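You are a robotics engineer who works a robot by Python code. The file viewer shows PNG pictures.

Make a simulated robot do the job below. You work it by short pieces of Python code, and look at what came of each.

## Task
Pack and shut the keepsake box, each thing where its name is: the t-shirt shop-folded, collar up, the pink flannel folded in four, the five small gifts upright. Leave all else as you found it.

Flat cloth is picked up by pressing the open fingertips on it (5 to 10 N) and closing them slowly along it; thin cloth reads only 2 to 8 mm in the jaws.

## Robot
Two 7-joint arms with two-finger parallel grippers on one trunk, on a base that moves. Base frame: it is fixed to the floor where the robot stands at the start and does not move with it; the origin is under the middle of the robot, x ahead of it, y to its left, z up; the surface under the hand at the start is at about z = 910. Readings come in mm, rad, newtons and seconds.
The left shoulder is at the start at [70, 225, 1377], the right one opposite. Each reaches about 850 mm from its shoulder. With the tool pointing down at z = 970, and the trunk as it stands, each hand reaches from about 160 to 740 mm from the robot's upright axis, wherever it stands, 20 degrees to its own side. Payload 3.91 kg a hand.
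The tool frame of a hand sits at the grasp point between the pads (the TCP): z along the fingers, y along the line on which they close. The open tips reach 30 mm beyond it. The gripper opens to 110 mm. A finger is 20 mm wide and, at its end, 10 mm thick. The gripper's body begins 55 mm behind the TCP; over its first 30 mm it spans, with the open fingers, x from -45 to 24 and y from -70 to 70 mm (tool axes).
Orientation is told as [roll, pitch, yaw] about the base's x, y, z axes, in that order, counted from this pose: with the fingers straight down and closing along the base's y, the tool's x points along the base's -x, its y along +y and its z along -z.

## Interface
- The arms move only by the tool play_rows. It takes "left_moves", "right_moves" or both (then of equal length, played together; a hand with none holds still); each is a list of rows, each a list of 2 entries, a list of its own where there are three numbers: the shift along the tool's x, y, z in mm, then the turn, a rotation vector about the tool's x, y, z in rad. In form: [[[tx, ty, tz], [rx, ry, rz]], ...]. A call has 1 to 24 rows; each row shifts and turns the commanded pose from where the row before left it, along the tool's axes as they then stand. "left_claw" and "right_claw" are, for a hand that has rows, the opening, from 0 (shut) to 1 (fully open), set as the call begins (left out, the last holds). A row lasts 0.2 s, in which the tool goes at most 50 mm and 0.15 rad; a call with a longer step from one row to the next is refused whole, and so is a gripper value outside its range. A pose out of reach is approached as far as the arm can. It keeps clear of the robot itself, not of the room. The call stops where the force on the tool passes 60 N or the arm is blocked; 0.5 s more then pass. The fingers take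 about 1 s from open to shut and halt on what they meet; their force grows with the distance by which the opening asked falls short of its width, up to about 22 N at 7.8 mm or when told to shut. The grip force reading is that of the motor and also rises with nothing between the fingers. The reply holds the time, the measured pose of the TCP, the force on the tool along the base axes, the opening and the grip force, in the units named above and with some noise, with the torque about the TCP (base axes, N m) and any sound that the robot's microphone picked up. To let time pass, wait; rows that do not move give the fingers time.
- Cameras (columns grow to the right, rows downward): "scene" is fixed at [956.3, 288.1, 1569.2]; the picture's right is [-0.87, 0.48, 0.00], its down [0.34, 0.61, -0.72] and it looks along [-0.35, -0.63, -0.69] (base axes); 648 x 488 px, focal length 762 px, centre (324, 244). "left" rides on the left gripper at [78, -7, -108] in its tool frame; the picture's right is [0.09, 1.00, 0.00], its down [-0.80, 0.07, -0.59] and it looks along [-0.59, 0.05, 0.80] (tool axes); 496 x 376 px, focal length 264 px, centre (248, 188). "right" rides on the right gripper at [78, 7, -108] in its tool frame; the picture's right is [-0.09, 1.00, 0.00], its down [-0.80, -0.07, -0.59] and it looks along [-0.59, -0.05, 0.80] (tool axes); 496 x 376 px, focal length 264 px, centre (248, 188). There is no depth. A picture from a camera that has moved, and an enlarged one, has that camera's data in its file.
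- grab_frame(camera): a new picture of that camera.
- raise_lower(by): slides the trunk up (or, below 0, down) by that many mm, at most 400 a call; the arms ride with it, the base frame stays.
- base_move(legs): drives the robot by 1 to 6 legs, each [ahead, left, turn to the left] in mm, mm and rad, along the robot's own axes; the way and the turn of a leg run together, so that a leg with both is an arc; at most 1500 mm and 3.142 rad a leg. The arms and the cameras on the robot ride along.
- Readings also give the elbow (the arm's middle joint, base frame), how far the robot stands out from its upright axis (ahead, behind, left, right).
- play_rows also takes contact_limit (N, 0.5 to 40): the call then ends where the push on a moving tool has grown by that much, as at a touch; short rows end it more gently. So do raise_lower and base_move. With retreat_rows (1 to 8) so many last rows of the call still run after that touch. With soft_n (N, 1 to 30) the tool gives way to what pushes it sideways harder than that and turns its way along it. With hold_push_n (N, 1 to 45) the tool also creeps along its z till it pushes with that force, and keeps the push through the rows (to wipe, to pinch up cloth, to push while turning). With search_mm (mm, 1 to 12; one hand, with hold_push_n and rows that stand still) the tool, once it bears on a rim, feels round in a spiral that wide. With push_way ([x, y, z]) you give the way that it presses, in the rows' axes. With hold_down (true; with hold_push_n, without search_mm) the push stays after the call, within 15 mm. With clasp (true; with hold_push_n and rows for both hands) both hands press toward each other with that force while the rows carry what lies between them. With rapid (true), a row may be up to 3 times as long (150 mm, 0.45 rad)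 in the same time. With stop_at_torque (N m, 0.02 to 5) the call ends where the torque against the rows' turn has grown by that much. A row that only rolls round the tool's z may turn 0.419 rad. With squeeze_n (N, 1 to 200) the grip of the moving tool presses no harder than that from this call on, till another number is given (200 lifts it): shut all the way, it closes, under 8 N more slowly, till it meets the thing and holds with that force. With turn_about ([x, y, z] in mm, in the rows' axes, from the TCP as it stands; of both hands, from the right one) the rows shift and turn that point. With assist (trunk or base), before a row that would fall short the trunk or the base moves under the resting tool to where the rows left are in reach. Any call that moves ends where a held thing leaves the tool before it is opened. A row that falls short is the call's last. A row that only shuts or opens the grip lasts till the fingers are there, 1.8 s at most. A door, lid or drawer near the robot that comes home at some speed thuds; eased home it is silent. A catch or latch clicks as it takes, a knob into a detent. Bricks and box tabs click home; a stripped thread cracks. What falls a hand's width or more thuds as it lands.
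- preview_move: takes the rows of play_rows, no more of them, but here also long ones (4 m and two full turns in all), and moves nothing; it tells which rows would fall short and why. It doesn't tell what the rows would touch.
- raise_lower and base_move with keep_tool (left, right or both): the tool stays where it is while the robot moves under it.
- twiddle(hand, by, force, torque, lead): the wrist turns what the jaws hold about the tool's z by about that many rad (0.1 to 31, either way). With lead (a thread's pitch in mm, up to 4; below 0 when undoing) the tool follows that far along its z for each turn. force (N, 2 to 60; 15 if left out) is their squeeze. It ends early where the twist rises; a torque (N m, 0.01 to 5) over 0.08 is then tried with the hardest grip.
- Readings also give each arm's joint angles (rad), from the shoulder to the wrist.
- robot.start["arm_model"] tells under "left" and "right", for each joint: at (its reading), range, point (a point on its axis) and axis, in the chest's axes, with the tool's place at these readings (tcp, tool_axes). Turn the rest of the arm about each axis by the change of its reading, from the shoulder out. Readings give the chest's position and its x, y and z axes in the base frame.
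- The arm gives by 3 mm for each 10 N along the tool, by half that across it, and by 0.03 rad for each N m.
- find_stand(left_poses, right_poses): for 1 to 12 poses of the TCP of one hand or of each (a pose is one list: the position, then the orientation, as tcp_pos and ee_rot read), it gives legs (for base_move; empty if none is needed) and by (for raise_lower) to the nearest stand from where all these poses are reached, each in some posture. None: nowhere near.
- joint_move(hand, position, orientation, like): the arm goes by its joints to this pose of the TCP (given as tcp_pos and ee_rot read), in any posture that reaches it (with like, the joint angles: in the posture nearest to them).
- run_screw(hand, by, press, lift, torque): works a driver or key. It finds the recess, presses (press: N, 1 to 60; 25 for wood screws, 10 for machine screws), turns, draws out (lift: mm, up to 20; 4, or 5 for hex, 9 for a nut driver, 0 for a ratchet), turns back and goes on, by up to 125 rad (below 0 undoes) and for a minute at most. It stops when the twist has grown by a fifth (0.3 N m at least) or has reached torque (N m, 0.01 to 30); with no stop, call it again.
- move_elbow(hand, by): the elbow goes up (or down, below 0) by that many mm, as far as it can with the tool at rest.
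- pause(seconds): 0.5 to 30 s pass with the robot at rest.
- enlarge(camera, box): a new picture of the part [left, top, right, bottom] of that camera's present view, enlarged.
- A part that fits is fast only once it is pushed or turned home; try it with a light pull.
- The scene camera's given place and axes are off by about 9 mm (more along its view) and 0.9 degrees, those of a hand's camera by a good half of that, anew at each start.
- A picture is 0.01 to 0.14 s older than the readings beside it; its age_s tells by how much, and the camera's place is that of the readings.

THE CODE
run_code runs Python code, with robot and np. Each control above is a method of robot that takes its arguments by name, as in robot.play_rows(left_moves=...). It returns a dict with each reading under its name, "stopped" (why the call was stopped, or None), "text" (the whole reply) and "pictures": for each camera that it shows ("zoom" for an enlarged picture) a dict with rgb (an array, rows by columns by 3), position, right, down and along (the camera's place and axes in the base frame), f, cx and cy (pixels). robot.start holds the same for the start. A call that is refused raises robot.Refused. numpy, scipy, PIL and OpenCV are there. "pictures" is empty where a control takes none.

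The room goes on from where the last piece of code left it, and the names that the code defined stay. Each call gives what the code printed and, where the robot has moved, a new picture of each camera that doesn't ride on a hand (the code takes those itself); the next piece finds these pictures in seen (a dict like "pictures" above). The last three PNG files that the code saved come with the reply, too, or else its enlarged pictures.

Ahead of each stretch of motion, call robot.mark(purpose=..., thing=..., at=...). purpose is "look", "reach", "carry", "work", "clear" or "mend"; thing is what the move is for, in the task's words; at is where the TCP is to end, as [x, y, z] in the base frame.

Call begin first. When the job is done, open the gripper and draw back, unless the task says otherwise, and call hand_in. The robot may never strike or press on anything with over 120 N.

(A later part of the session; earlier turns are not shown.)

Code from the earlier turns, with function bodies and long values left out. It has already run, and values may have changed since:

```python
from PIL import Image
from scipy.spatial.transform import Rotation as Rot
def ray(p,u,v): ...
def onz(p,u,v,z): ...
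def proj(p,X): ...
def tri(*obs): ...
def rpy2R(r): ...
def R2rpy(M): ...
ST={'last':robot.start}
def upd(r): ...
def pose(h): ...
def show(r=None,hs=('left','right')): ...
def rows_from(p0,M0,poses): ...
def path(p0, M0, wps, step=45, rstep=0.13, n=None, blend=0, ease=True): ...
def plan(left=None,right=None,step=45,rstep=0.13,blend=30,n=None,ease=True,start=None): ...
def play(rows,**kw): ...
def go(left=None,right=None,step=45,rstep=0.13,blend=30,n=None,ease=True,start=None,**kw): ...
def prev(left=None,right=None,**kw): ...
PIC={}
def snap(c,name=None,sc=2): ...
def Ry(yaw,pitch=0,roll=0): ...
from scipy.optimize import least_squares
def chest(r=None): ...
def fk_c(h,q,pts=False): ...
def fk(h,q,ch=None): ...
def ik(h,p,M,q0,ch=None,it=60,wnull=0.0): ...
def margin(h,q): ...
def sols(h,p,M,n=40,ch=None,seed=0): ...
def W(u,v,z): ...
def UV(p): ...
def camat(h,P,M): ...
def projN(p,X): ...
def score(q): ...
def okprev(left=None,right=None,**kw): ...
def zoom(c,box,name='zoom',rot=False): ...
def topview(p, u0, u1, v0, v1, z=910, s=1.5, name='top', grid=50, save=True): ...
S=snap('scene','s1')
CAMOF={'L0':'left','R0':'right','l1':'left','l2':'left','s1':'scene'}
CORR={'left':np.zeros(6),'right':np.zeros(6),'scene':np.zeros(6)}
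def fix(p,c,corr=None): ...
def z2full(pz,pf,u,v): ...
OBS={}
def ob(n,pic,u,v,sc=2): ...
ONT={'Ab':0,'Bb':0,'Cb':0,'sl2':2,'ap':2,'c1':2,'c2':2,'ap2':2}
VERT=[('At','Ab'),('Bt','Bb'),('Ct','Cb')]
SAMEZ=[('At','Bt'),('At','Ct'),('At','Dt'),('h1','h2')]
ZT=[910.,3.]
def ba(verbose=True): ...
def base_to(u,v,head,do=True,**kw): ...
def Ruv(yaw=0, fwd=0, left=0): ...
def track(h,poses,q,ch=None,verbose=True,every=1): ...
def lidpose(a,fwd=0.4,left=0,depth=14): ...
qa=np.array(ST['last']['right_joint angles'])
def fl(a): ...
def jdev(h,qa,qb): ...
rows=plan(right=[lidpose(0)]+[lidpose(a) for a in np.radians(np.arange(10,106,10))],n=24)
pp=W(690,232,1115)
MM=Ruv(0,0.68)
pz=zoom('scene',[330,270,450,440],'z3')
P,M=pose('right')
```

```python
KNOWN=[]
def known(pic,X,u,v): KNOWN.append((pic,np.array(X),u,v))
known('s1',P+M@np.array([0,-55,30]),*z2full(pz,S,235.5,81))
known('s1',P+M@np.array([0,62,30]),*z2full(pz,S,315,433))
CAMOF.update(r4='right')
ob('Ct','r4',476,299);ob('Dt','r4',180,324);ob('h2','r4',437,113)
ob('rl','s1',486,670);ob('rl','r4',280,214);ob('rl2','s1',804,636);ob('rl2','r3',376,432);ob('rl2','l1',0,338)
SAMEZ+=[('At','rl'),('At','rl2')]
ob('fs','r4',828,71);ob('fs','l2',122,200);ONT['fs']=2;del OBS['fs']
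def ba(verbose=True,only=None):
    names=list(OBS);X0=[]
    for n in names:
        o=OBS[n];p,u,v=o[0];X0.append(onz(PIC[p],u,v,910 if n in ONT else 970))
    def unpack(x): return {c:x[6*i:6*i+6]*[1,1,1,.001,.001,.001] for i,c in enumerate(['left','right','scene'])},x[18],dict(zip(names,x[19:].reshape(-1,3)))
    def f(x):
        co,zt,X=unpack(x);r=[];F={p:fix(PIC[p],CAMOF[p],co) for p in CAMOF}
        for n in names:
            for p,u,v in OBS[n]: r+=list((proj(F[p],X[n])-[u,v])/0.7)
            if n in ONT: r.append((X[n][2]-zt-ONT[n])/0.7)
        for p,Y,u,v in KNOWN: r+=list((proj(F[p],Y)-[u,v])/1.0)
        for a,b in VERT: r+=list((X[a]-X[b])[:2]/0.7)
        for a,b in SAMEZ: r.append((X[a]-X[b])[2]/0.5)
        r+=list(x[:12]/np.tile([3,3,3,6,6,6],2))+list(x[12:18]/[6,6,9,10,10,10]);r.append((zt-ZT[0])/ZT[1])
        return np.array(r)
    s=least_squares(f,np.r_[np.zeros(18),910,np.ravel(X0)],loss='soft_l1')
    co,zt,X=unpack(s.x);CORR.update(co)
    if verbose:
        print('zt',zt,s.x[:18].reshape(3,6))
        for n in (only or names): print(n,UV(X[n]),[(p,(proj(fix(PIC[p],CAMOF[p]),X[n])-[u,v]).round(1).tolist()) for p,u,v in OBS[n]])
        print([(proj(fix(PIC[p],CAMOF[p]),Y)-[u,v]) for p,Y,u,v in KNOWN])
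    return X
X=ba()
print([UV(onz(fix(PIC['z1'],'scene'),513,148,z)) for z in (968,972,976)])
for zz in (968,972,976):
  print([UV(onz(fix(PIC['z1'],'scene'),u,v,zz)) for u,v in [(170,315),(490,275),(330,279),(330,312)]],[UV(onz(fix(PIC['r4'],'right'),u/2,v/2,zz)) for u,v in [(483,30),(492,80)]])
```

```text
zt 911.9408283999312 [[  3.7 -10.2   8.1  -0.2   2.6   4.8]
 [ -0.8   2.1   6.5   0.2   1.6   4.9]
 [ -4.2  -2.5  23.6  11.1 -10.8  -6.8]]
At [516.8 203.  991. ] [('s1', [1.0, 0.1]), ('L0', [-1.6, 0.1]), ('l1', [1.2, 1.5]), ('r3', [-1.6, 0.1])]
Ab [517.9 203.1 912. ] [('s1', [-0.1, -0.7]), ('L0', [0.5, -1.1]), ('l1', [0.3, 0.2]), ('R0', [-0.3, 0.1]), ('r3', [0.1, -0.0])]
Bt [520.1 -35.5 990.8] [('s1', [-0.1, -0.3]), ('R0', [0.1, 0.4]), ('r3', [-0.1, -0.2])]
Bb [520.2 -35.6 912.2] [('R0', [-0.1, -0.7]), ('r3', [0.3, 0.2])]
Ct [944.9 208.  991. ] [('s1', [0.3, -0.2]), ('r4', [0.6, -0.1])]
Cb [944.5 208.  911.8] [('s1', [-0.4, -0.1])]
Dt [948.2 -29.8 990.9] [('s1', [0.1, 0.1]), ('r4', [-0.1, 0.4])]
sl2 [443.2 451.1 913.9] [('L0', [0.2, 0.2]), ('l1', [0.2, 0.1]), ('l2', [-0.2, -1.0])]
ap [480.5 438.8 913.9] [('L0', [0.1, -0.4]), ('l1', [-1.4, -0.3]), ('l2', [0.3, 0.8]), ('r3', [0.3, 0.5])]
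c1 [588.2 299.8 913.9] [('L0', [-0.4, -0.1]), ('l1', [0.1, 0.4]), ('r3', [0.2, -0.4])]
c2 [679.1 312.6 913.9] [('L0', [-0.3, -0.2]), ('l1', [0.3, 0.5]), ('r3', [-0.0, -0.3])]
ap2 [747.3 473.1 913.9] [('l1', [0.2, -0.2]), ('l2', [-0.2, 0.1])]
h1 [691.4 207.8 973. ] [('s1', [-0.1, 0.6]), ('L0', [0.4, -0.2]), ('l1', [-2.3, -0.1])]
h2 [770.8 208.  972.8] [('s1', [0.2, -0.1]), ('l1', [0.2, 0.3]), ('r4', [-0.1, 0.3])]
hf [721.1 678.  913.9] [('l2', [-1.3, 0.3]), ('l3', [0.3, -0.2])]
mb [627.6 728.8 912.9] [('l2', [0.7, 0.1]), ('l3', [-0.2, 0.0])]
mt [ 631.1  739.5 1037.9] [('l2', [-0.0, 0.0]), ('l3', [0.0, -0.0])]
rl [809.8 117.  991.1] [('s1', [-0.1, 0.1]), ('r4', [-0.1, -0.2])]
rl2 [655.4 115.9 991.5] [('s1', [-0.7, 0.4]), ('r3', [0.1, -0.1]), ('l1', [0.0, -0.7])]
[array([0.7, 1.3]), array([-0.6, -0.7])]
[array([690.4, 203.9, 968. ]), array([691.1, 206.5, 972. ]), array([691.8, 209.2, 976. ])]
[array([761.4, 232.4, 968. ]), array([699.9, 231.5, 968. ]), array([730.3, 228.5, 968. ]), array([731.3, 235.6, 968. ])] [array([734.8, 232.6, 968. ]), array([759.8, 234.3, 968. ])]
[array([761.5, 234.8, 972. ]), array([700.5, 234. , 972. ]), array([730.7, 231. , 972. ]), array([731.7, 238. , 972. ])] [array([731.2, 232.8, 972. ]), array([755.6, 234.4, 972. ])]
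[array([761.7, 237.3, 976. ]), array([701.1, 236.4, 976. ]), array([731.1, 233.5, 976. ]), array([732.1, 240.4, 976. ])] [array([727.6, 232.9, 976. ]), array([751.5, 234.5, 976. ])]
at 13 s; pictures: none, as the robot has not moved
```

```python
for pic,c,pts in [('L0','left',[(10,-55,273,298),(-10,-55,286,354),(10,55,680,328),(-10,55,661,378)]),('R0','right',[(10,-55,291,289),(-10,-55,311,343),(10,55,696,254),(-10,55,686,314)])]:
    tp=np.array(robot.start[c+'_tcp_pos']);Mt=rpy2R(robot.start[c+'_ee_rot'])
    for x,y,u,v in pts:
        Y=tp+Mt@np.array([x*0.95,y,29.5]);print(c,proj(PIC[pic],Y)*2,proj(fix(PIC[pic],c),Y)*2,(u,v))
HG=np.array([-37.,951.]);BAR=np.array([233.5,970.]);HU=731
def lidpose(a,fwd=0.4,left=0,depth=14):
    d=BAR-HG;b=HG+np.array([[np.cos(a),-np.sin(a)],[np.sin(a),np.cos(a)]])@d
    M=Ruv(0,fwd,left);return W(HU,b[0],b[1])-M[:,2]*(30-depth),M
pg,Mg=lidpose(0,0.4,0,-28)
prev(right=[lidpose(0)]+[lidpose(a) for a in np.radians(np.arange(10,106,10))],n=24)
if okprev(right=[(pg,Mg)]):
    robot.mark(purpose='reach',thing='the keepsake box lid handle',at=fl(lidpose(0)[0]))
    go(right=[(pg,Mg)],right_claw=0.2,step=30,rstep=0.08);show()
    snap('right','r5');zoom('scene',[270,330,450,470],'z3')
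```

```text
left [307.7 263.3] [281.1 295.8] (273, 298)
left [315.3 321.2] [291.2 354.5] (286, 354)
left [687.2 294.7] [682.8 325.9] (680, 328)
left [669.  348.4] [664.1 380.2] (661, 378)
right [303.5 293.1] [296.7 283.1] (291, 289)
right [321.9 347.4] [316.5 340.3] (311, 343)
right [687.1 262.3] [697.3 248.7] (696, 254)
right [679.1 320.8] [688.4 310.5] (686, 314)
every row is in reach
every row is in reach
t 14.5 stopped: None base [249.4, 430.3, -0.36] trunk [-872.0, 68.0]
  left [819.6, 364.7, 1149.4] [-0.005, -0.548, 0.395] F [0.9, 0.9, 0.8] gap 110.0 gf 0.1 q [0.565, 0.211, -0.548, 1.805, -0.15, -1.998, 1.325] el [570.0, 604.0, 1137.0]
  right [744.6, -36.1, 1023.3] [-0.003, -0.4, -0.365] F [1.7, 0.1, 0.8] gap 21.8 gf 0.1 q [0.457, 0.108, 0.136, 1.414, -0.805, -1.442, 0.663] el [360.0, 109.0, 1119.0]
z3 (488, 648, 3)
at 14 s; pictures: scene, r5.png, z3.png
```

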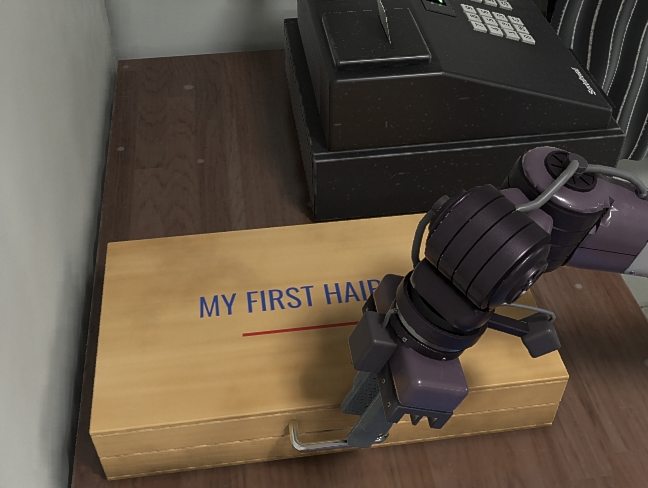

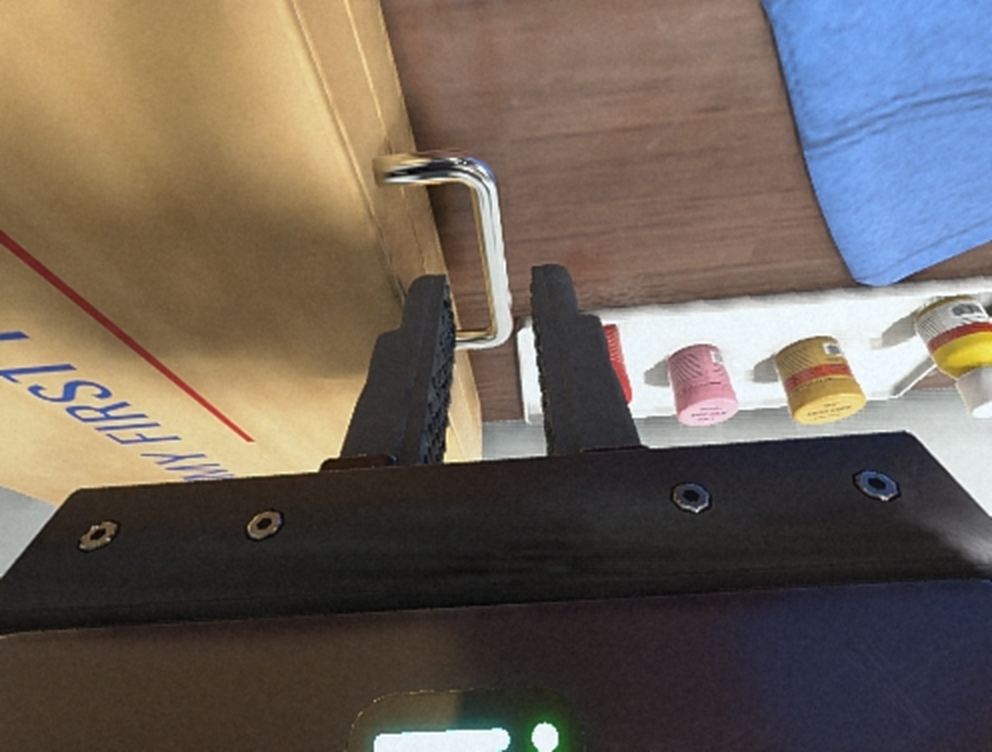

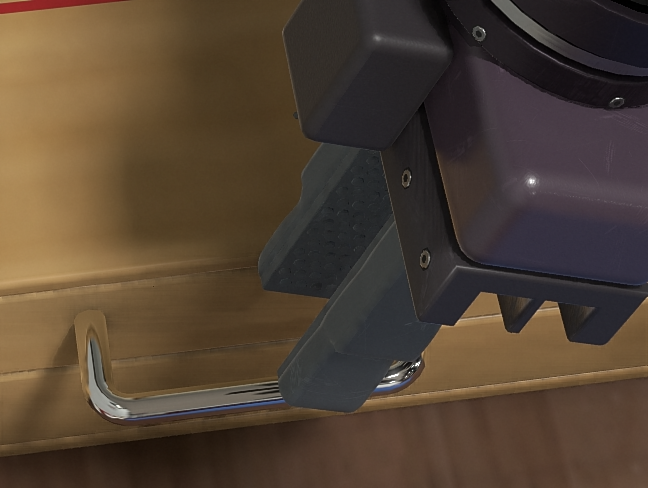

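```python
def still(h,n=1,**kw): return upd(robot.play_rows(**{h+'_moves':[[[0,0,0],[0,0,0]]]*n},**kw))
r=go(right=[lidpose(0)],step=14,contact_limit=10);show(hs=['right'])
if not r['stopped']:
    r=still('right',1,right_claw=0.0);show(hs=['right'])
    if r['right_finger_gap']>3:
        robot.mark(purpose='work',thing='the keepsake box lid',at=fl(lidpose(np.radians(92))[0]))
        r=go(right=[lidpose(a) for a in np.radians(np.arange(4,93,4))],step=24,blend=0,soft_n=8);print(r['text'])
snap('right','r6');
```

```text
t 16.6 stopped: None base [249.4, 430.3, -0.358] trunk [-872.0, 68.0]
  right [760.3, -43.6, 984.8] [0.005, -0.4, -0.368] F [0.6, 0.5, 1.0] gap 21.5 gf 0.1 q [0.485, 0.183, 0.024, 1.265, -0.7, -1.288, 0.651] el [358.0, 88.0, 1126.0]
t 17.4 stopped: None base [249.4, 430.3, -0.358] trunk [-872.0, 68.0]
  right [761.0, -43.0, 984.6] [0.005, -0.398, -0.363] F [0.5, 1.0, 1.0] gap 7.8 gf 22.6 q [0.487, 0.182, 0.024, 1.26, -0.703, -1.286, 0.646] el [359.0, 88.0, 1126.0]
STOP stopped in row 9 (right hand): the arm was blocked (arm near the robot's body); the commanded pose is now the measured one
clock: 21.7
left_tcp_pos: [819.7, 364.9, 1149.2]
left_ee_rot: [-0.005, -0.548, 0.395]
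left_wrist_force: [1.2, 2.0, -0.5]
left_wrist_torque: [-0.13, 0.01, -0.06]
left_finger_gap: 110.0
left_grip_force: 0.0
left_joint angles: [0.564, 0.211, -0.548, 1.806, -0.15, -2.0, 1.325]
left_elbow: [570.0, 604.0, 1136.0]
right_tcp_pos: [740.6, -97.2, 1133.2]
right_ee_rot: [-0.007, -0.401, -0.36]
right_wrist_force: [2.5, -0.4, 0.5]
right_wrist_torque: [0.27, 0.06, 0.4]
right_finger_gap: 7.8
right_grip_force: 21.7
right_joint angles: [0.623, 0.093, 0.073, 1.482, 0.463, -1.721, -0.55]
right_elbow: [401.0, 100.0, 1146.0]
right joints allow a turn about the tool's z of: [0.0, -3.84]
trunk travel left (down, up): [-872.0, 68.0]
robot x, y, heading: [249.4, 430.3, -0.36]
stands out: [670.0, 260.0, 350.0, 380.0]
chest position: [251.8, 426.8, 1376.7]
chest axes: [[0.9363, -0.3512, -0.0048], [0.3512, 0.9363, 0.0002], [0.0044, -0.0019, 1.0]]
stops so far: 2
stopped in row 9 (right hand): the arm was blocked (arm near the robot's body); the commanded pose is now the measured one
at 22 s; pictures: scene, r6.png
```

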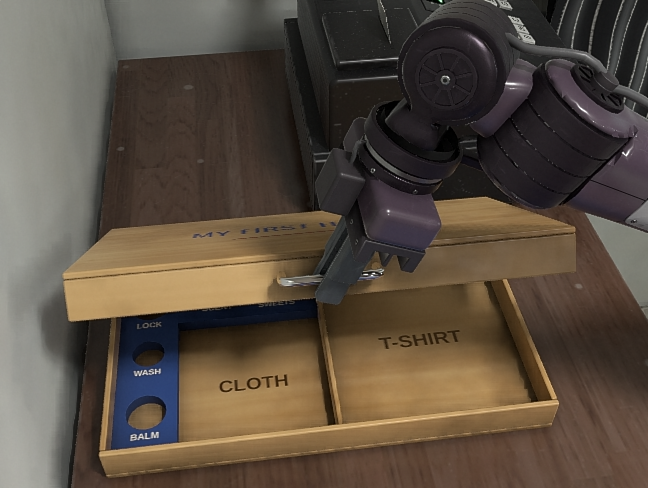

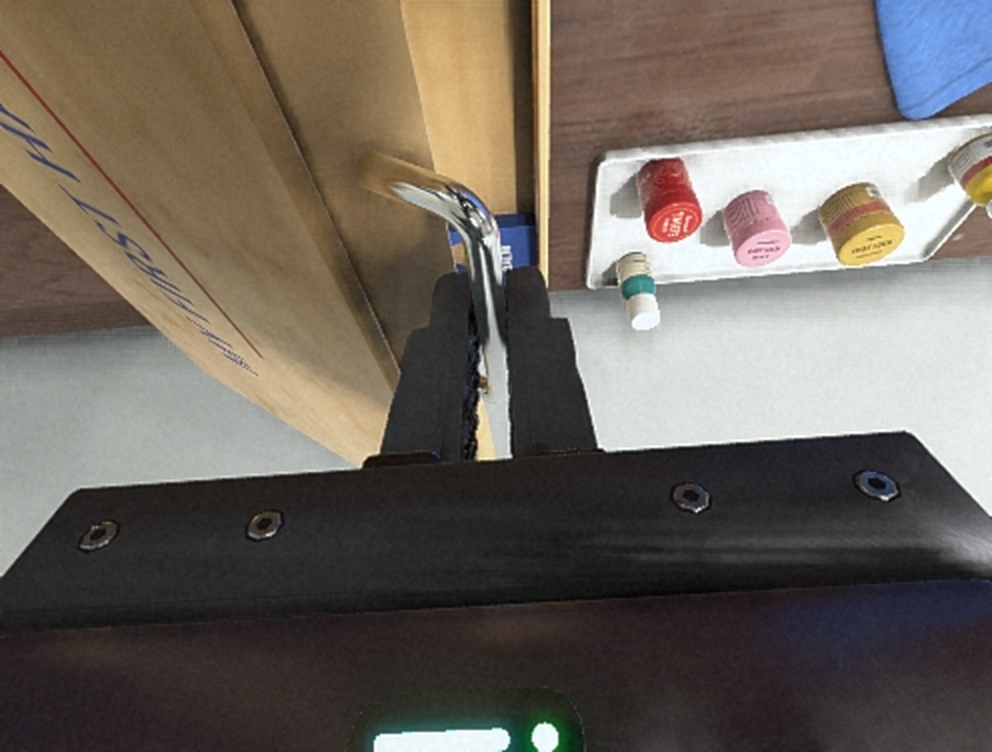

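```python
P,M=pose('right');b=UV(P+M[:,2]*16);a0=np.arctan2(b[2]-HG[1],b[1]-HG[0])-np.arctan2(*(BAR-HG)[::-1]);print(b,np.degrees(a0),np.linalg.norm(b[1:]-HG),np.linalg.norm(BAR-HG))
def arc(f1,l1=0,a1=92):
    A=np.linspace(a0,np.radians(a1),16)[1:];return [lidpose(a,0.4+(f1-0.4)*min(1,(i+1)/7),l1*min(1,(i+1)/7)) for i,a in enumerate(A)]
for f1 in (0.4,0.55,0.7):
    print(f1);prev(right=arc(f1),step=24,blend=0)
track('right',arc(0.7),ST['last']['right_joint angles'],every=3);
```

```text
[ 732.2  175.7 1118.5] 34.20037381179623 270.6979457107686 271.1664617905393
0.4
every row is in reach
0.55
every row is in reach
0.7
every row is in reach
[ 724.1  164.3 1147.2] [0.64, 0.09, 0.12, 1.49, 0.46, -1.71, -0.58] m 0.3 e 0.0 el [ 341.   239.5 1148.6]
[ 722.3  123.8 1182.8] [0.65, 0.07, 0.26, 1.56, 0.43, -1.67, -0.68] m 0.34 e 0.0 el [ 344.7  242.8 1151.4]
[ 720.7   76.8 1209.4] [0.71, 0.02, 0.45, 1.59, 0.37, -1.61, -0.81] m 0.4 e 0.0 el [ 356.   252.6 1161. ]
[ 720.7   25.1 1227.2] [0.81, 0.09, 0.54, 1.49, 0.33, -1.63, -0.87] m 0.38 e 0.0 el [ 374.7  230.2 1183.5]
[ 720.7  -29.  1234.3] [0.9, 0.17, 0.64, 1.35, 0.28, -1.62, -0.93] m 0.39 e 0.0 el [ 388.1  204.7 1207.7]
[ 720.7  -65.4 1232.9] [0.96, 0.24, 0.7, 1.24, 0.25, -1.59, -0.97] m 0.42 e 0.0 el [ 393.4  185.7 1224.2]
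at 22 s; pictures: scene
```

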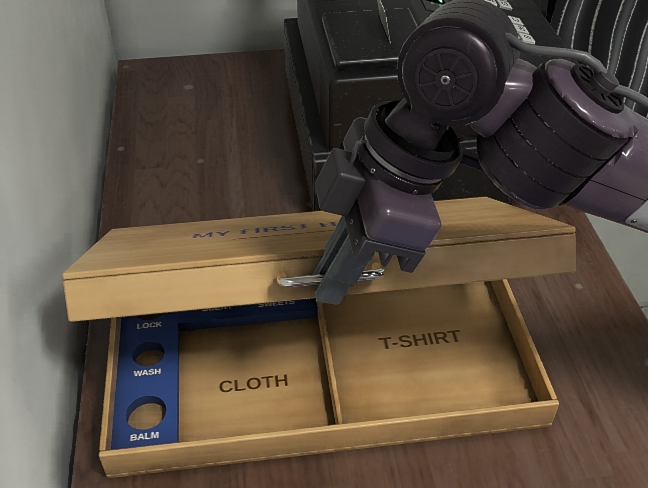

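```python
robot.mark(purpose='work',thing='the keepsake box lid',at=fl(arc(0.55,0,94)[-1][0]))
r=go(right=arc(0.55,0,94),step=24,blend=0);show(hs=['right'])
snap('right','r7');snap('scene','s7');
```

```text
t 24.8 stopped: None base [249.4, 430.3, -0.36] trunk [-872.0, 68.0]
  right [645.7, -330.3, 1232.4] [0.005, -0.553, -0.374] F [4.2, -0.4, -0.1] gap 7.8 gf 22.3 q [0.99, 0.342, 0.576, 1.136, 0.229, -1.677, -0.874] el [420.0, 5.0, 1237.0]
at 25 s; pictures: scene, r7.png, s7.png
```

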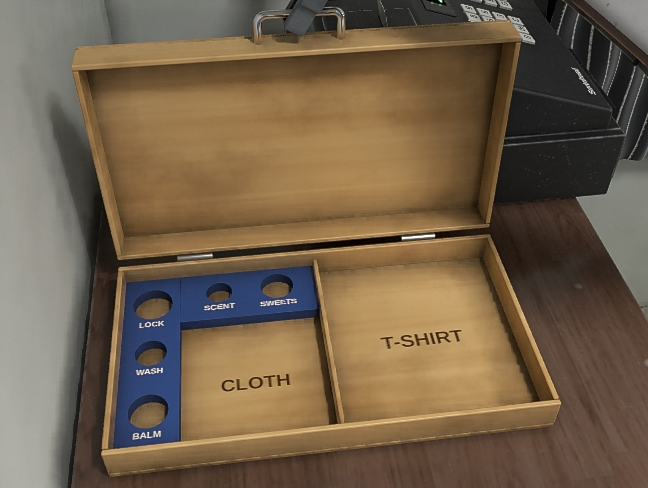

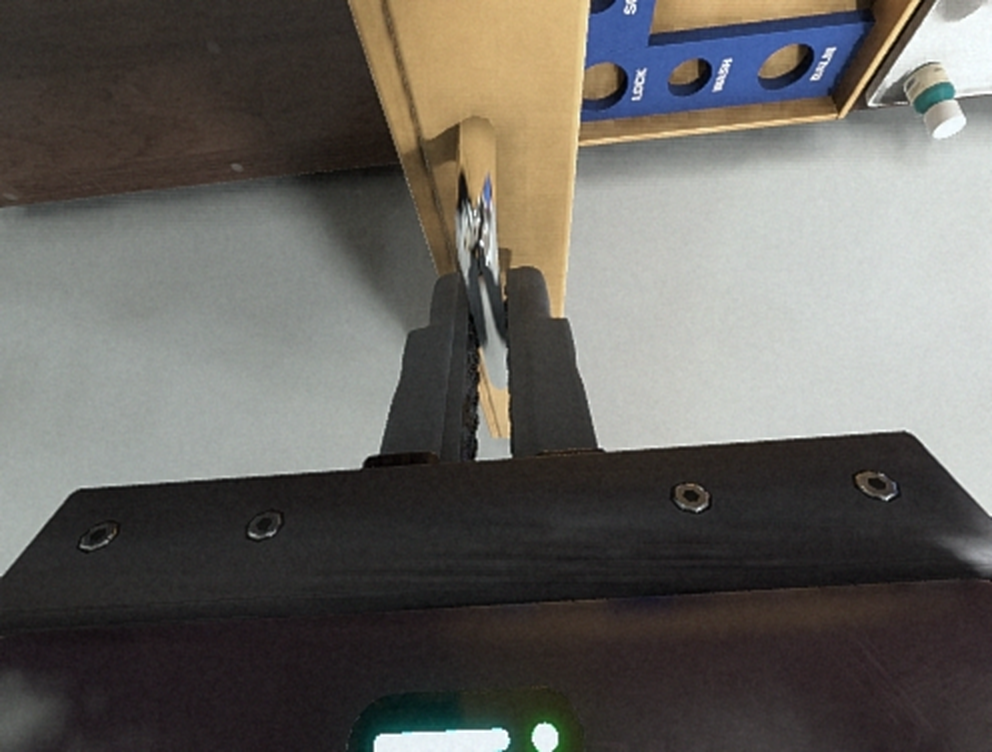

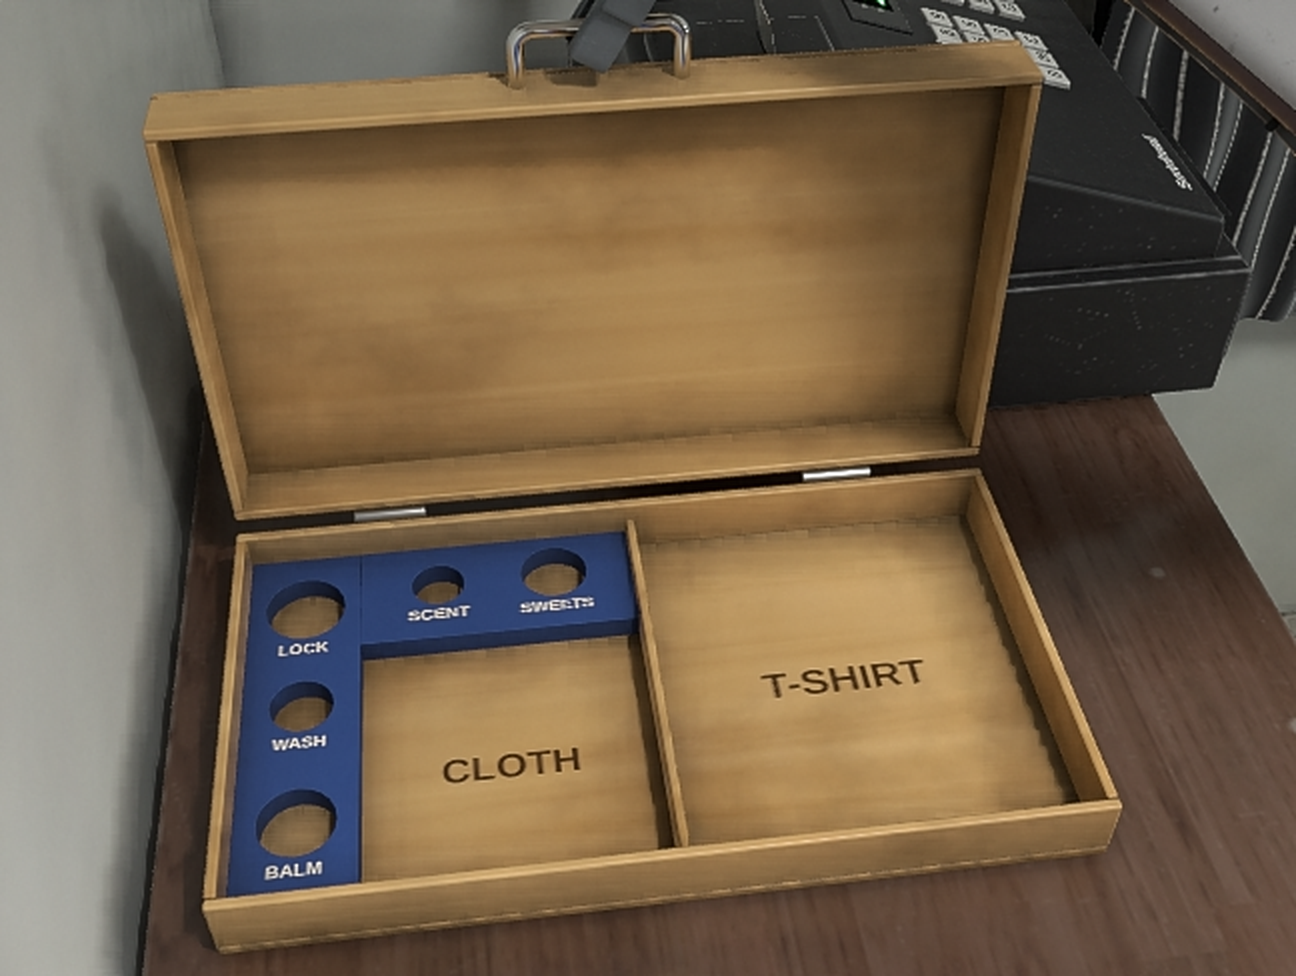

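```python
robot.mark(purpose='clear',thing='the keepsake box lid',at=fl(pose('right')[0]))
r=still('right',1,right_claw=0.55);print(r['text'])
snap('right','r8');
```

```text
clock: 26.5
left_tcp_pos: [819.4, 364.0, 1149.5]
left_ee_rot: [-0.005, -0.548, 0.394]
left_wrist_force: [0.0, 3.0, -0.3]
left_mean force: [0.5, 2.63, -0.63]
left_wrist_torque: [-0.18, 0.09, -0.09]
left_finger_gap: 110.0
left_grip_force: 0.0
left_joint angles: [0.564, 0.211, -0.546, 1.806, -0.15, -1.998, 1.323]
left_elbow: [570.0, 604.0, 1136.0]
right_tcp_pos: [645.1, -329.8, 1233.6]
right_ee_rot: [0.002, -0.552, -0.377]
right_wrist_force: [0.5, 0.3, -0.1]
right_mean force: [1.52, -0.02, 0.32]
right_wrist_torque: [-0.06, 0.08, 0.09]
right_finger_gap: 61.0
right_grip_force: 0.8
right_joint angles: [0.988, 0.342, 0.571, 1.136, 0.23, -1.677, -0.871]
right_elbow: [420.0, 5.0, 1238.0]
right joints allow a turn about the tool's z of: [0.524, -3.84]
trunk travel left (down, up): [-872.0, 68.0]
robot x, y, heading: [249.4, 430.3, -0.358]
stands out: [660.0, 260.0, 340.0, 630.0]
chest position: [250.8, 425.0, 1376.7]
chest axes: [[0.9364, -0.351, -0.0046], [0.351, 0.9364, 0.0017], [0.0037, -0.0032, 1.0]]
stops so far: 2
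at 26 s; pictures: scene, r8.png
```

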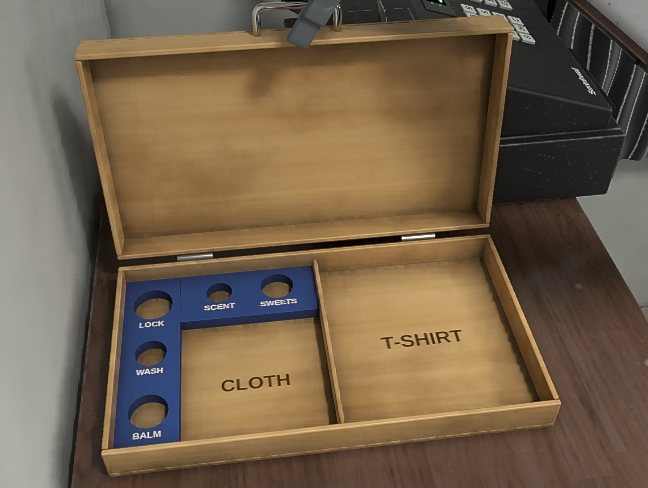

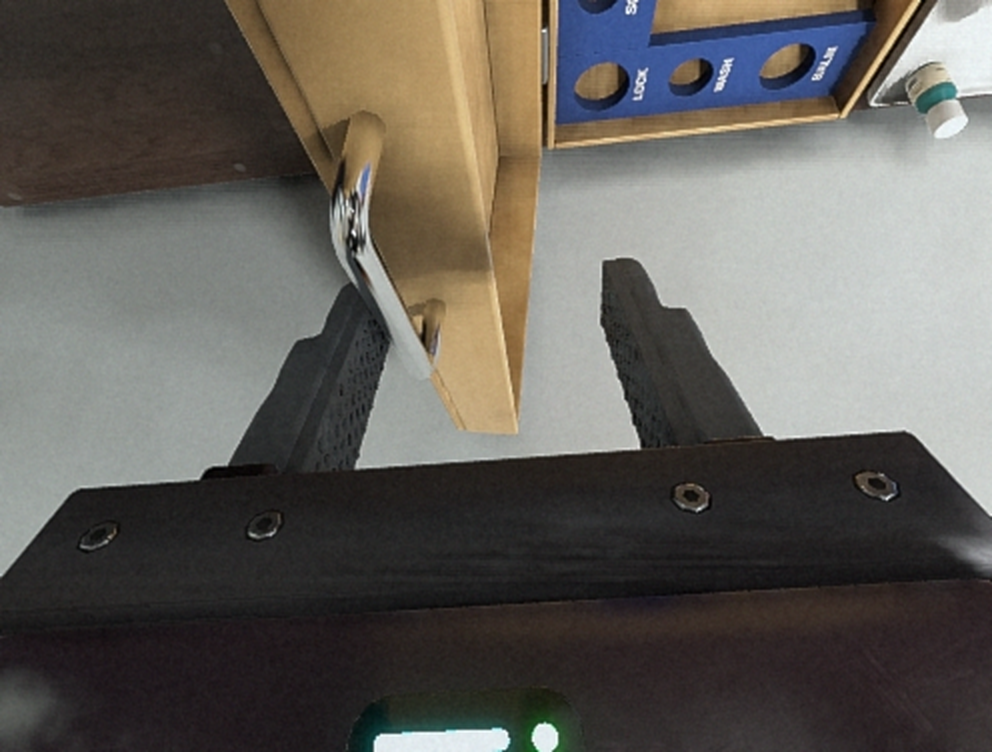

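```python
P,M=pose('right')
robot.mark(purpose='work',thing='the keepsake box lid',at=fl(P+W(0,-4,-11)))
r=go(right=[(P+W(0,-4,-11),M)],n=3,right_claw=1.0);show(hs=['right']);print([l for l in r['text'].split('\n') if 'sound' in l or 'heard' in l])
snap('right','r9');
```

```text
t 27.5 stopped: None base [249.4, 430.3, -0.358] trunk [-872.0, 68.0]
  right [643.7, -332.5, 1222.3] [0.005, -0.55, -0.377] F [2.2, 0.4, 1.6] gap 110.0 gf 0.0 q [0.977, 0.34, 0.59, 1.124, 0.225, -1.66, -0.88] el [419.0, 6.0, 1235.0]
[]
at 27 s; pictures: scene, r9.png
```

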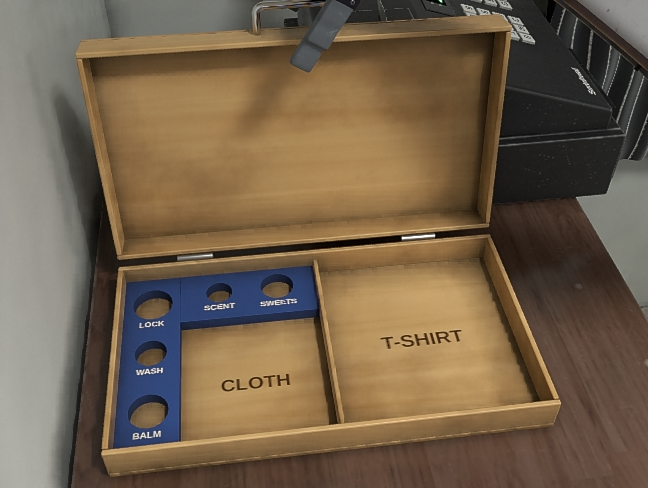

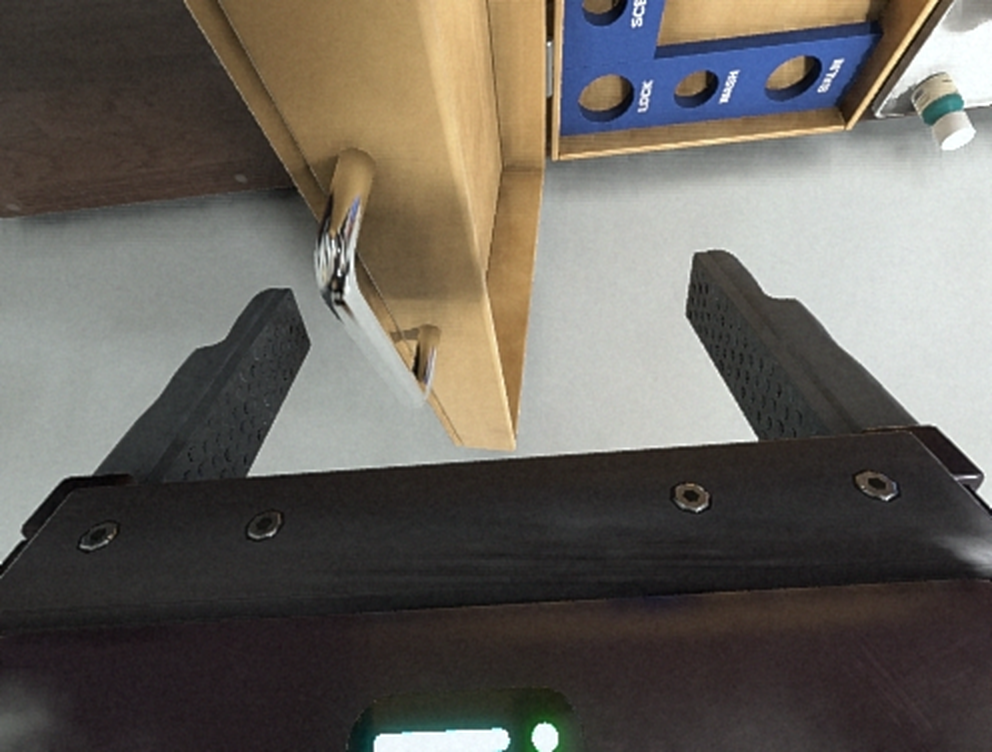

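```python
S9=snap('scene','s9');CAMOF.update(r9='right',s9='scene')
for pic,c,pts in [('L0','left',[(10,-55,273,298),(-10,-55,286,354),(10,55,680,328),(-10,55,661,378)]),('R0','right',[(10,-55,291,289),(-10,-55,311,343),(10,55,696,254),(-10,55,686,314)])]:
    tp=np.array(robot.start[c+'_tcp_pos']);Mt=rpy2R(robot.start[c+'_ee_rot'])
    for x,y,u,v in pts: known(pic,tp+Mt@np.array([x*0.95,y*1.015,29.5]),u/2,v/2)
zs=zoom('scene',[90,240,350,480],'zs');zr=zoom('right',[270,0,450,100],'zr')
topview(fix(S9,'scene'),490,990,-80,240,z=951,s=2.2,name='top');
```

```text
zs (488, 648, 3)
zr (376, 496, 3)
at 27 s; pictures: zs.png, zr.png, top.png
```

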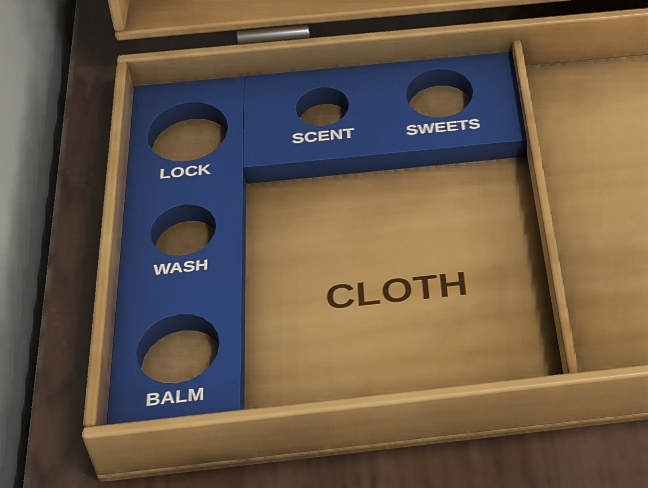

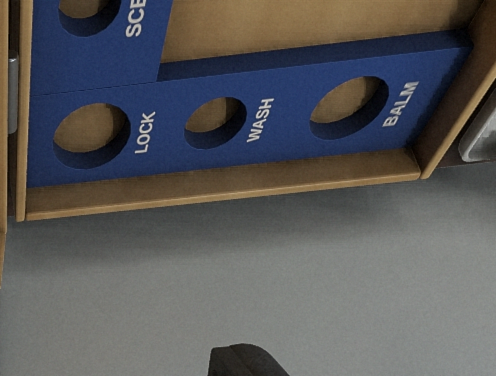

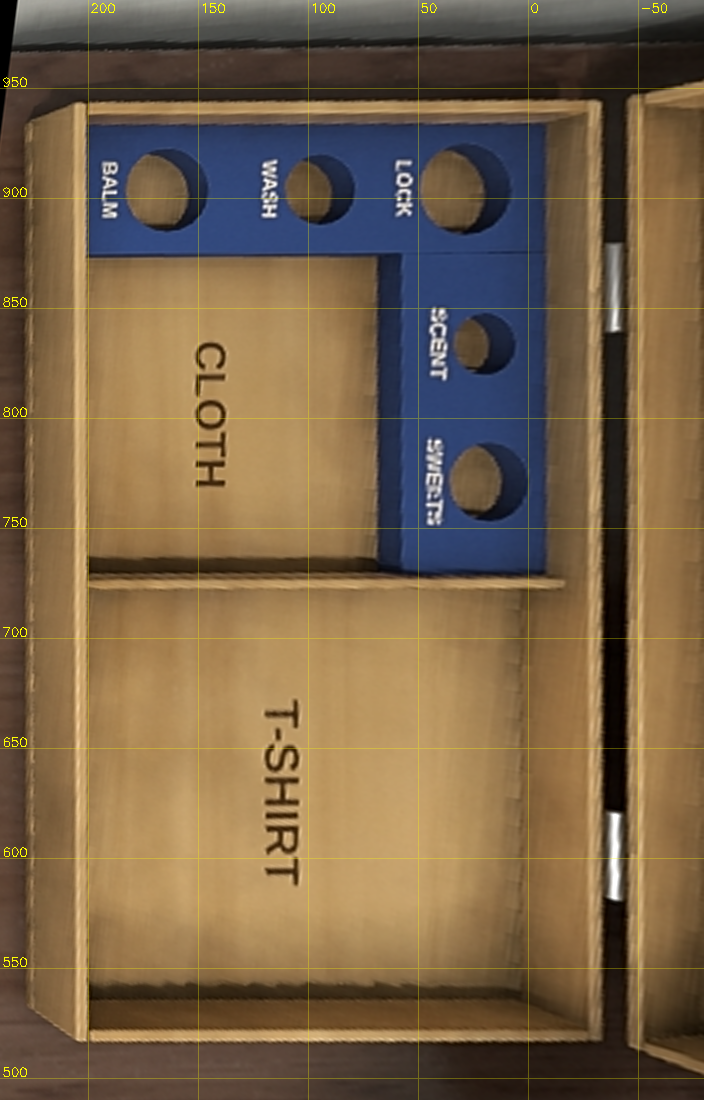

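```python
R9=PIC['r9']
def ob2(n,zp,pic,u,v): ob(n,pic,*z2full(zp,PIC[pic],u,v),1)
for n,a,b in [('LOCK',(188,131.5),(91,136)),('WASH',(183.3,230),(215.5,123)),('BALM',(177.5,348.5),(349,107.5)),('fc',(244,168),(160,62)),('Cr',(83,427),(425,179)),('Dr',(118,55),(18,221))]:
    ob2(n,zs,'s9',*a);ob2(n,zr,'r9',*b)
ob2('SCENT',zs,'s9',322.5,106.5);ob2('SWEETS',zs,'s9',440,93)
SAMEZ+=[('LOCK','WASH'),('LOCK','BALM'),('LOCK','fc'),('LOCK','SCENT'),('LOCK','SWEETS'),('Cr','Dr')]
X=ba()
ims=[topview(fix(PIC[n],CAMOF[n]),380,900,260,760,z=913,s=1.3,save=True,name='t_'+n) for n in ['l1','l2','r3']]
Image.fromarray(np.hstack([np.array(Image.open('t_'+n+'.png')) for n in ['l1','l2']])).save('top.png')
```

```text
zt 911.8817113905691 [[  5.1 -10.6   7.8  -1.2   2.    4.1]
 [  0.3   0.6   5.7  -2.4   1.2   4.7]
 [ -6.   -2.9  23.6   9.6  -7.5  -7.6]]
At [516.1 203.9 990.8] [('s1', [1.2, 0.2]), ('L0', [-1.8, 0.1]), ('l1', [1.1, 1.5]), ('r3', [-1.8, 0.1])]
Ab [517.1 204.1 912. ] [('s1', [-0.2, -0.7]), ('L0', [0.5, -1.1]), ('l1', [0.3, 0.1]), ('R0', [-0.3, 0.2]), ('r3', [0.0, -0.1])]
Bt [519.2 -34.7 990.6] [('s1', [-0.2, -0.4]), ('R0', [0.1, 0.6]), ('r3', [-0.1, -0.2])]
Bb [519.4 -34.7 912.1] [('R0', [-0.0, -0.6]), ('r3', [0.2, 0.0])]
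Ct [944.2 208.8 990.9] [('s1', [0.4, -0.1]), ('r4', [0.4, -0.1])]
Cb [943.7 208.8 911.7] [('s1', [-0.5, -0.1])]
Dt [947.  -28.4 990.8] [('s1', [0.1, 0.0]), ('r4', [-0.0, 0.3])]
sl2 [442.4 452.  913.8] [('L0', [0.2, 0.1]), ('l1', [0.2, 0.0]), ('l2', [-0.3, -0.5])]
ap [479.7 439.7 913.9] [('L0', [0.0, -0.5]), ('l1', [-1.4, -0.4]), ('l2', [0.2, 1.3]), ('r3', [0.4, 0.3])]
c1 [587.5 300.9 913.9] [('L0', [-0.4, -0.1]), ('l1', [0.1, 0.4]), ('r3', [0.2, -0.4])]
c2 [678.6 313.7 913.9] [('L0', [-0.3, -0.2]), ('l1', [0.3, 0.5]), ('r3', [-0.0, -0.3])]
ap2 [746.8 474.  913.9] [('l1', [-0.0, -0.3]), ('l2', [-0.1, 0.3])]
h1 [691.  208.7 973. ] [('s1', [-0.1, 0.7]), ('L0', [0.3, -0.2]), ('l1', [-2.4, -0.1])]
h2 [770.2 208.9 972.8] [('s1', [0.4, -0.0]), ('l1', [0.3, 0.0]), ('r4', [-0.2, 0.8])]
hf [720.2 678.6 913.9] [('l2', [-1.2, 0.2]), ('l3', [0.3, -0.2])]
mb [626.6 729.4 912.9] [('l2', [0.7, 0.1]), ('l3', [-0.2, 0.0])]
mt [ 629.7  739.4 1038.3] [('l2', [0.0, -0.0]), ('l3', [-0.0, 0.0])]
rl [809.1 118.  990.9] [('s1', [-0.0, 0.2]), ('r4', [-0.1, 0.0])]
rl2 [654.9 116.7 991.4] [('s1', [-0.8, 0.3]), ('r3', [-0.0, -0.2]), ('l1', [0.1, -0.7])]
LOCK [907.5   8.4 927.8] [('s9', [-0.2, -0.1]), ('r9', [0.1, -0.3])]
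WASH [907.6  76.7 927.8] [('s9', [-0.3, -0.1]), ('r9', [0.1, -0.4])]
BALM [907.6 148.7 927.7] [('s9', [-0.1, -0.2]), ('r9', [0.2, -0.1])]
fc [875.8  39.5 927.8] [('s9', [1.0, 0.5]), ('r9', [-0.3, 5.0])]
Cr [943.2 200.7 949.5] [('s9', [0.1, 0.1]), ('r9', [-0.2, 0.1])]
Dr [943.5 -33.5 949.4] [('s9', [0.0, -0.1]), ('r9', [0.1, 0.0])]
SCENT [834.3  -0.7 927.8] [('s9', [-0.0, -0.0])]
SWEETS [769.1  -2.7 927.8] [('s9', [-0.0, -0.0])]
[array([0.3, 0.7]), array([-0.8, -1.2]), array([ 0.3, -0.7]), array([-0.9,  0.5]), array([ 0.3, -0.4]), array([0.5, 1.6]), array([ 0. , -0.8]), array([0.1, 0.5]), array([-0.2, -0.5]), array([0.4, 0.1])]
at 27 s; pictures: t_l2.png, t_r3.png, top.png
```

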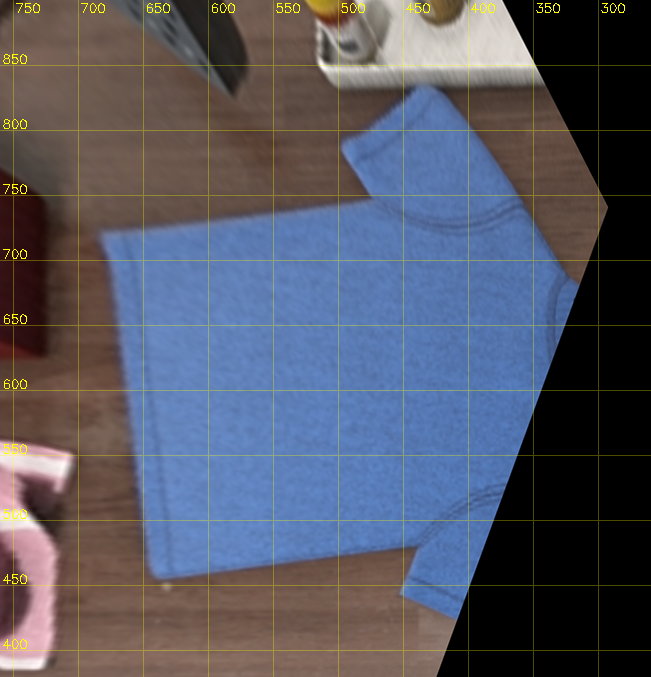

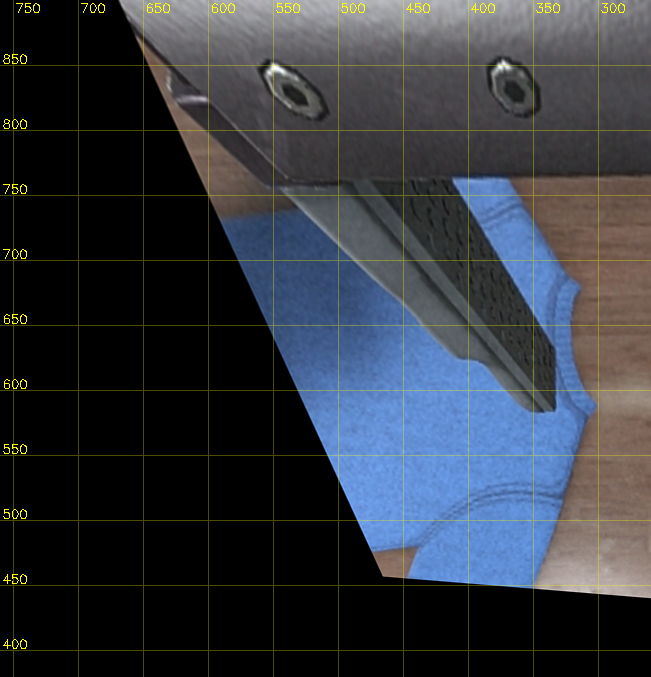

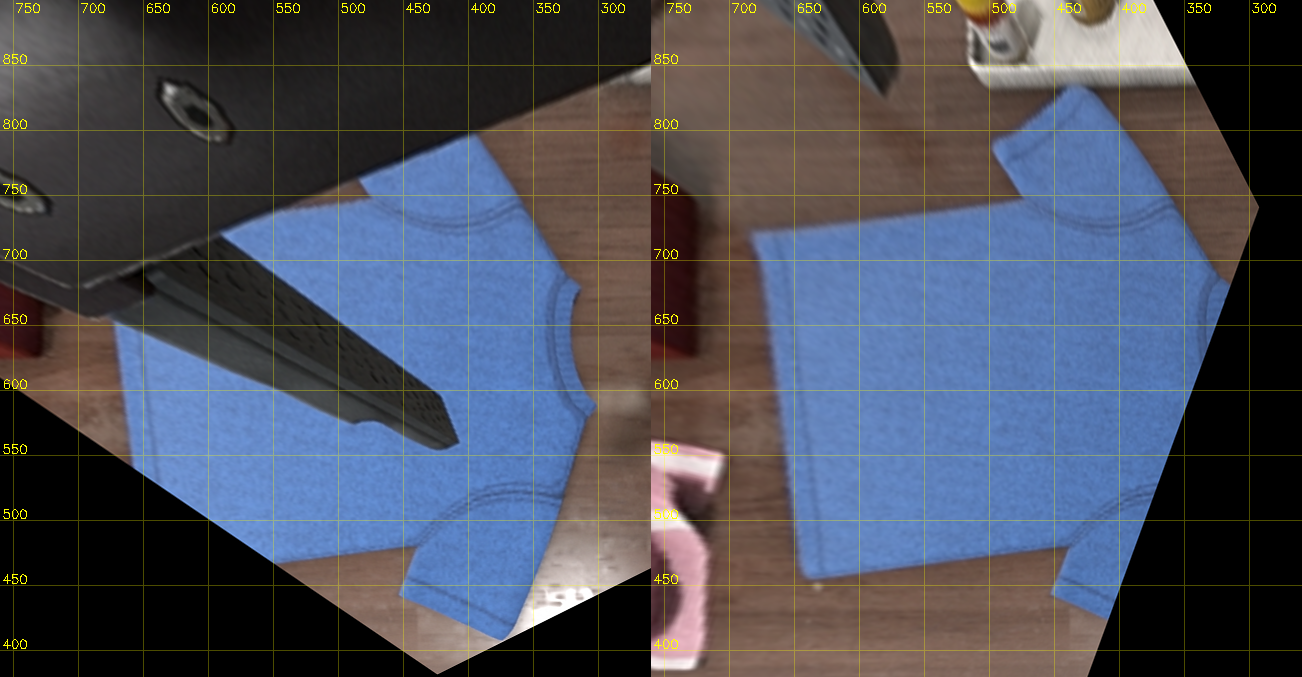

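```python
SA=np.radians(7.3);SC=np.array([633,307.5])
def SH(a,b,z): return W(SC[0]+a*np.cos(SA)-b*np.sin(SA),SC[1]+a*np.sin(SA)+b*np.cos(SA),z)
def toSH(p):
    q=UV(p);d=q[:2]-SC;return np.array([d[0]*np.cos(SA)+d[1]*np.sin(SA),-d[0]*np.sin(SA)+d[1]*np.cos(SA),q[2]])
def Rs(yaw=0,fwd=0,left=0): return Rot.from_euler('z',SA).as_matrix()@Ruv(yaw,fwd,left)
def tip(p,M): return (np.array(p)-30*M[:,2],M)
H=np.pi/2
P,M=pose('right')
wr=[(P-M[:,2]*48,M),(W(640,60,1250),Ruv(0.45,0.6)),(W(540,250,1110),Ruv(1.2,0.3)),tip(SH(-192,104,975),Rs(H))]
wl=[(W(560,640,1090),Ruv(1.3,0.3)),tip(SH(-114,338,975),Rs(H))]
prev(left=wl,right=wr)
for h,w in (('left',wl),('right',wr)):
    track(h,path(*pose(h),w,blend=30),ST['last'][h+'_joint angles'],every=4)
```

```text
every row is in reach
[ 627.3  635.1 1144.5] [0.56, 0.24, -0.58, 1.8, -0.0, -1.98, 1.27] m 0.03 e 2.7 el [ 313.4  776.1 1136.8]
[ 577.7  638.7 1104.3] [0.29, 0.16, -0.39, 1.97, 0.15, -1.93, 1.4] m 0.07 e 0.0 el [ 244.3  755.  1096.6]
[ 506.8  632.5 1035.5] [0.07, 0.15, -0.4, 2.03, 0.31, -1.96, 1.66] m 0.05 e 0.0 el [ 182.8  753.5 1081.4]
[ 477.   628.3 1005. ] [0.01, 0.15, -0.42, 2.01, 0.37, -1.98, 1.77] m 0.03 e 0.3 el [ 163.6  752.9 1079.3]
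[ 709.2  -78.7 1240.3] [0.99, 0.35, 0.58, 1.14, 0.23, -1.7, -0.87] m 0.31 e 0.3 el [ 389.4  152.8 1238.3]
[ 641.8   54.3 1248.3] [0.67, 0.1, 0.51, 1.8, 0.13, -1.92, -1.07] m 0.09 e 0.0 el [ 345.7  227.6 1154.1]
[ 580.9  172.3 1167.2] [0.32, -0.07, 0.33, 2.09, -0.02, -1.98, -1.21] m 0.03 e 0.2 el [ 260.   279.  1098.6]
[ 509.5  287.5 1081.1] [-0.02, -0.09, 0.02, 2.2, -0.17, -1.97, -1.2] m 0.04 e 0.0 el [ 162.3  290.2 1077.7]
[ 429.3  386.3 1005. ] [-0.2, -0.05, -0.28, 2.13, -0.28, -1.96, -1.16] m 0.04 e 0.0 el [ 105.2  286.1 1080. ]
at 27 s; pictures: scene
```

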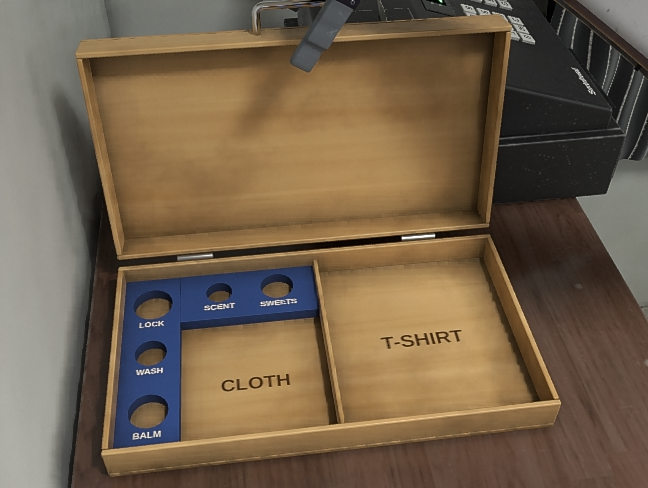

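```python
robot.mark(purpose='clear',thing='the keepsake box lid',at=fl(pose('right')[0]+[0,0,60]))
upd(robot.raise_lower(by=60))
wr=[(W(650,60,1260),Ruv(0.45,0.6)),(W(540,250,1110),Ruv(1.2,0.3)),tip(SH(-192,104,975),Rs(H))]
wl=[(W(560,640,1110),Ruv(1.3,0.33)),tip(SH(-114,338,975),Rs(H))]
if okprev(left=wl,right=wr):
    robot.mark(purpose='reach',thing='the t-shirt (near sleeve and hem corner)',at=fl(wr[-1][0]))
    go(left=wl,right=wr,left_claw=0.25,right_claw=0.25);show()
    snap('left','l10');snap('right','r10')
```

```text
every row is in reach
t 33.0 stopped: None base [249.4, 430.3, -0.36] trunk [-932.0, 8.0]
  left [672.2, 414.8, 1006.5] [0.0, 0.002, 1.327] F [1.1, 1.0, -1.2] gap 27.5 gf 0.0 q [-0.068, 0.103, -0.372, 1.897, 0.316, -1.803, 1.756] el [397.0, 639.0, 1137.0]
  right [540.0, 204.4, 1003.3] [0.0, 0.005, 1.328] F [0.8, -0.5, 1.0] gap 27.5 gf 0.1 q [-0.239, 0.017, -0.293, 2.009, -0.283, -1.782, -1.122] el [184.0, 213.0, 1140.0]
at 33 s; pictures: scene, l10.png, r10.png
```

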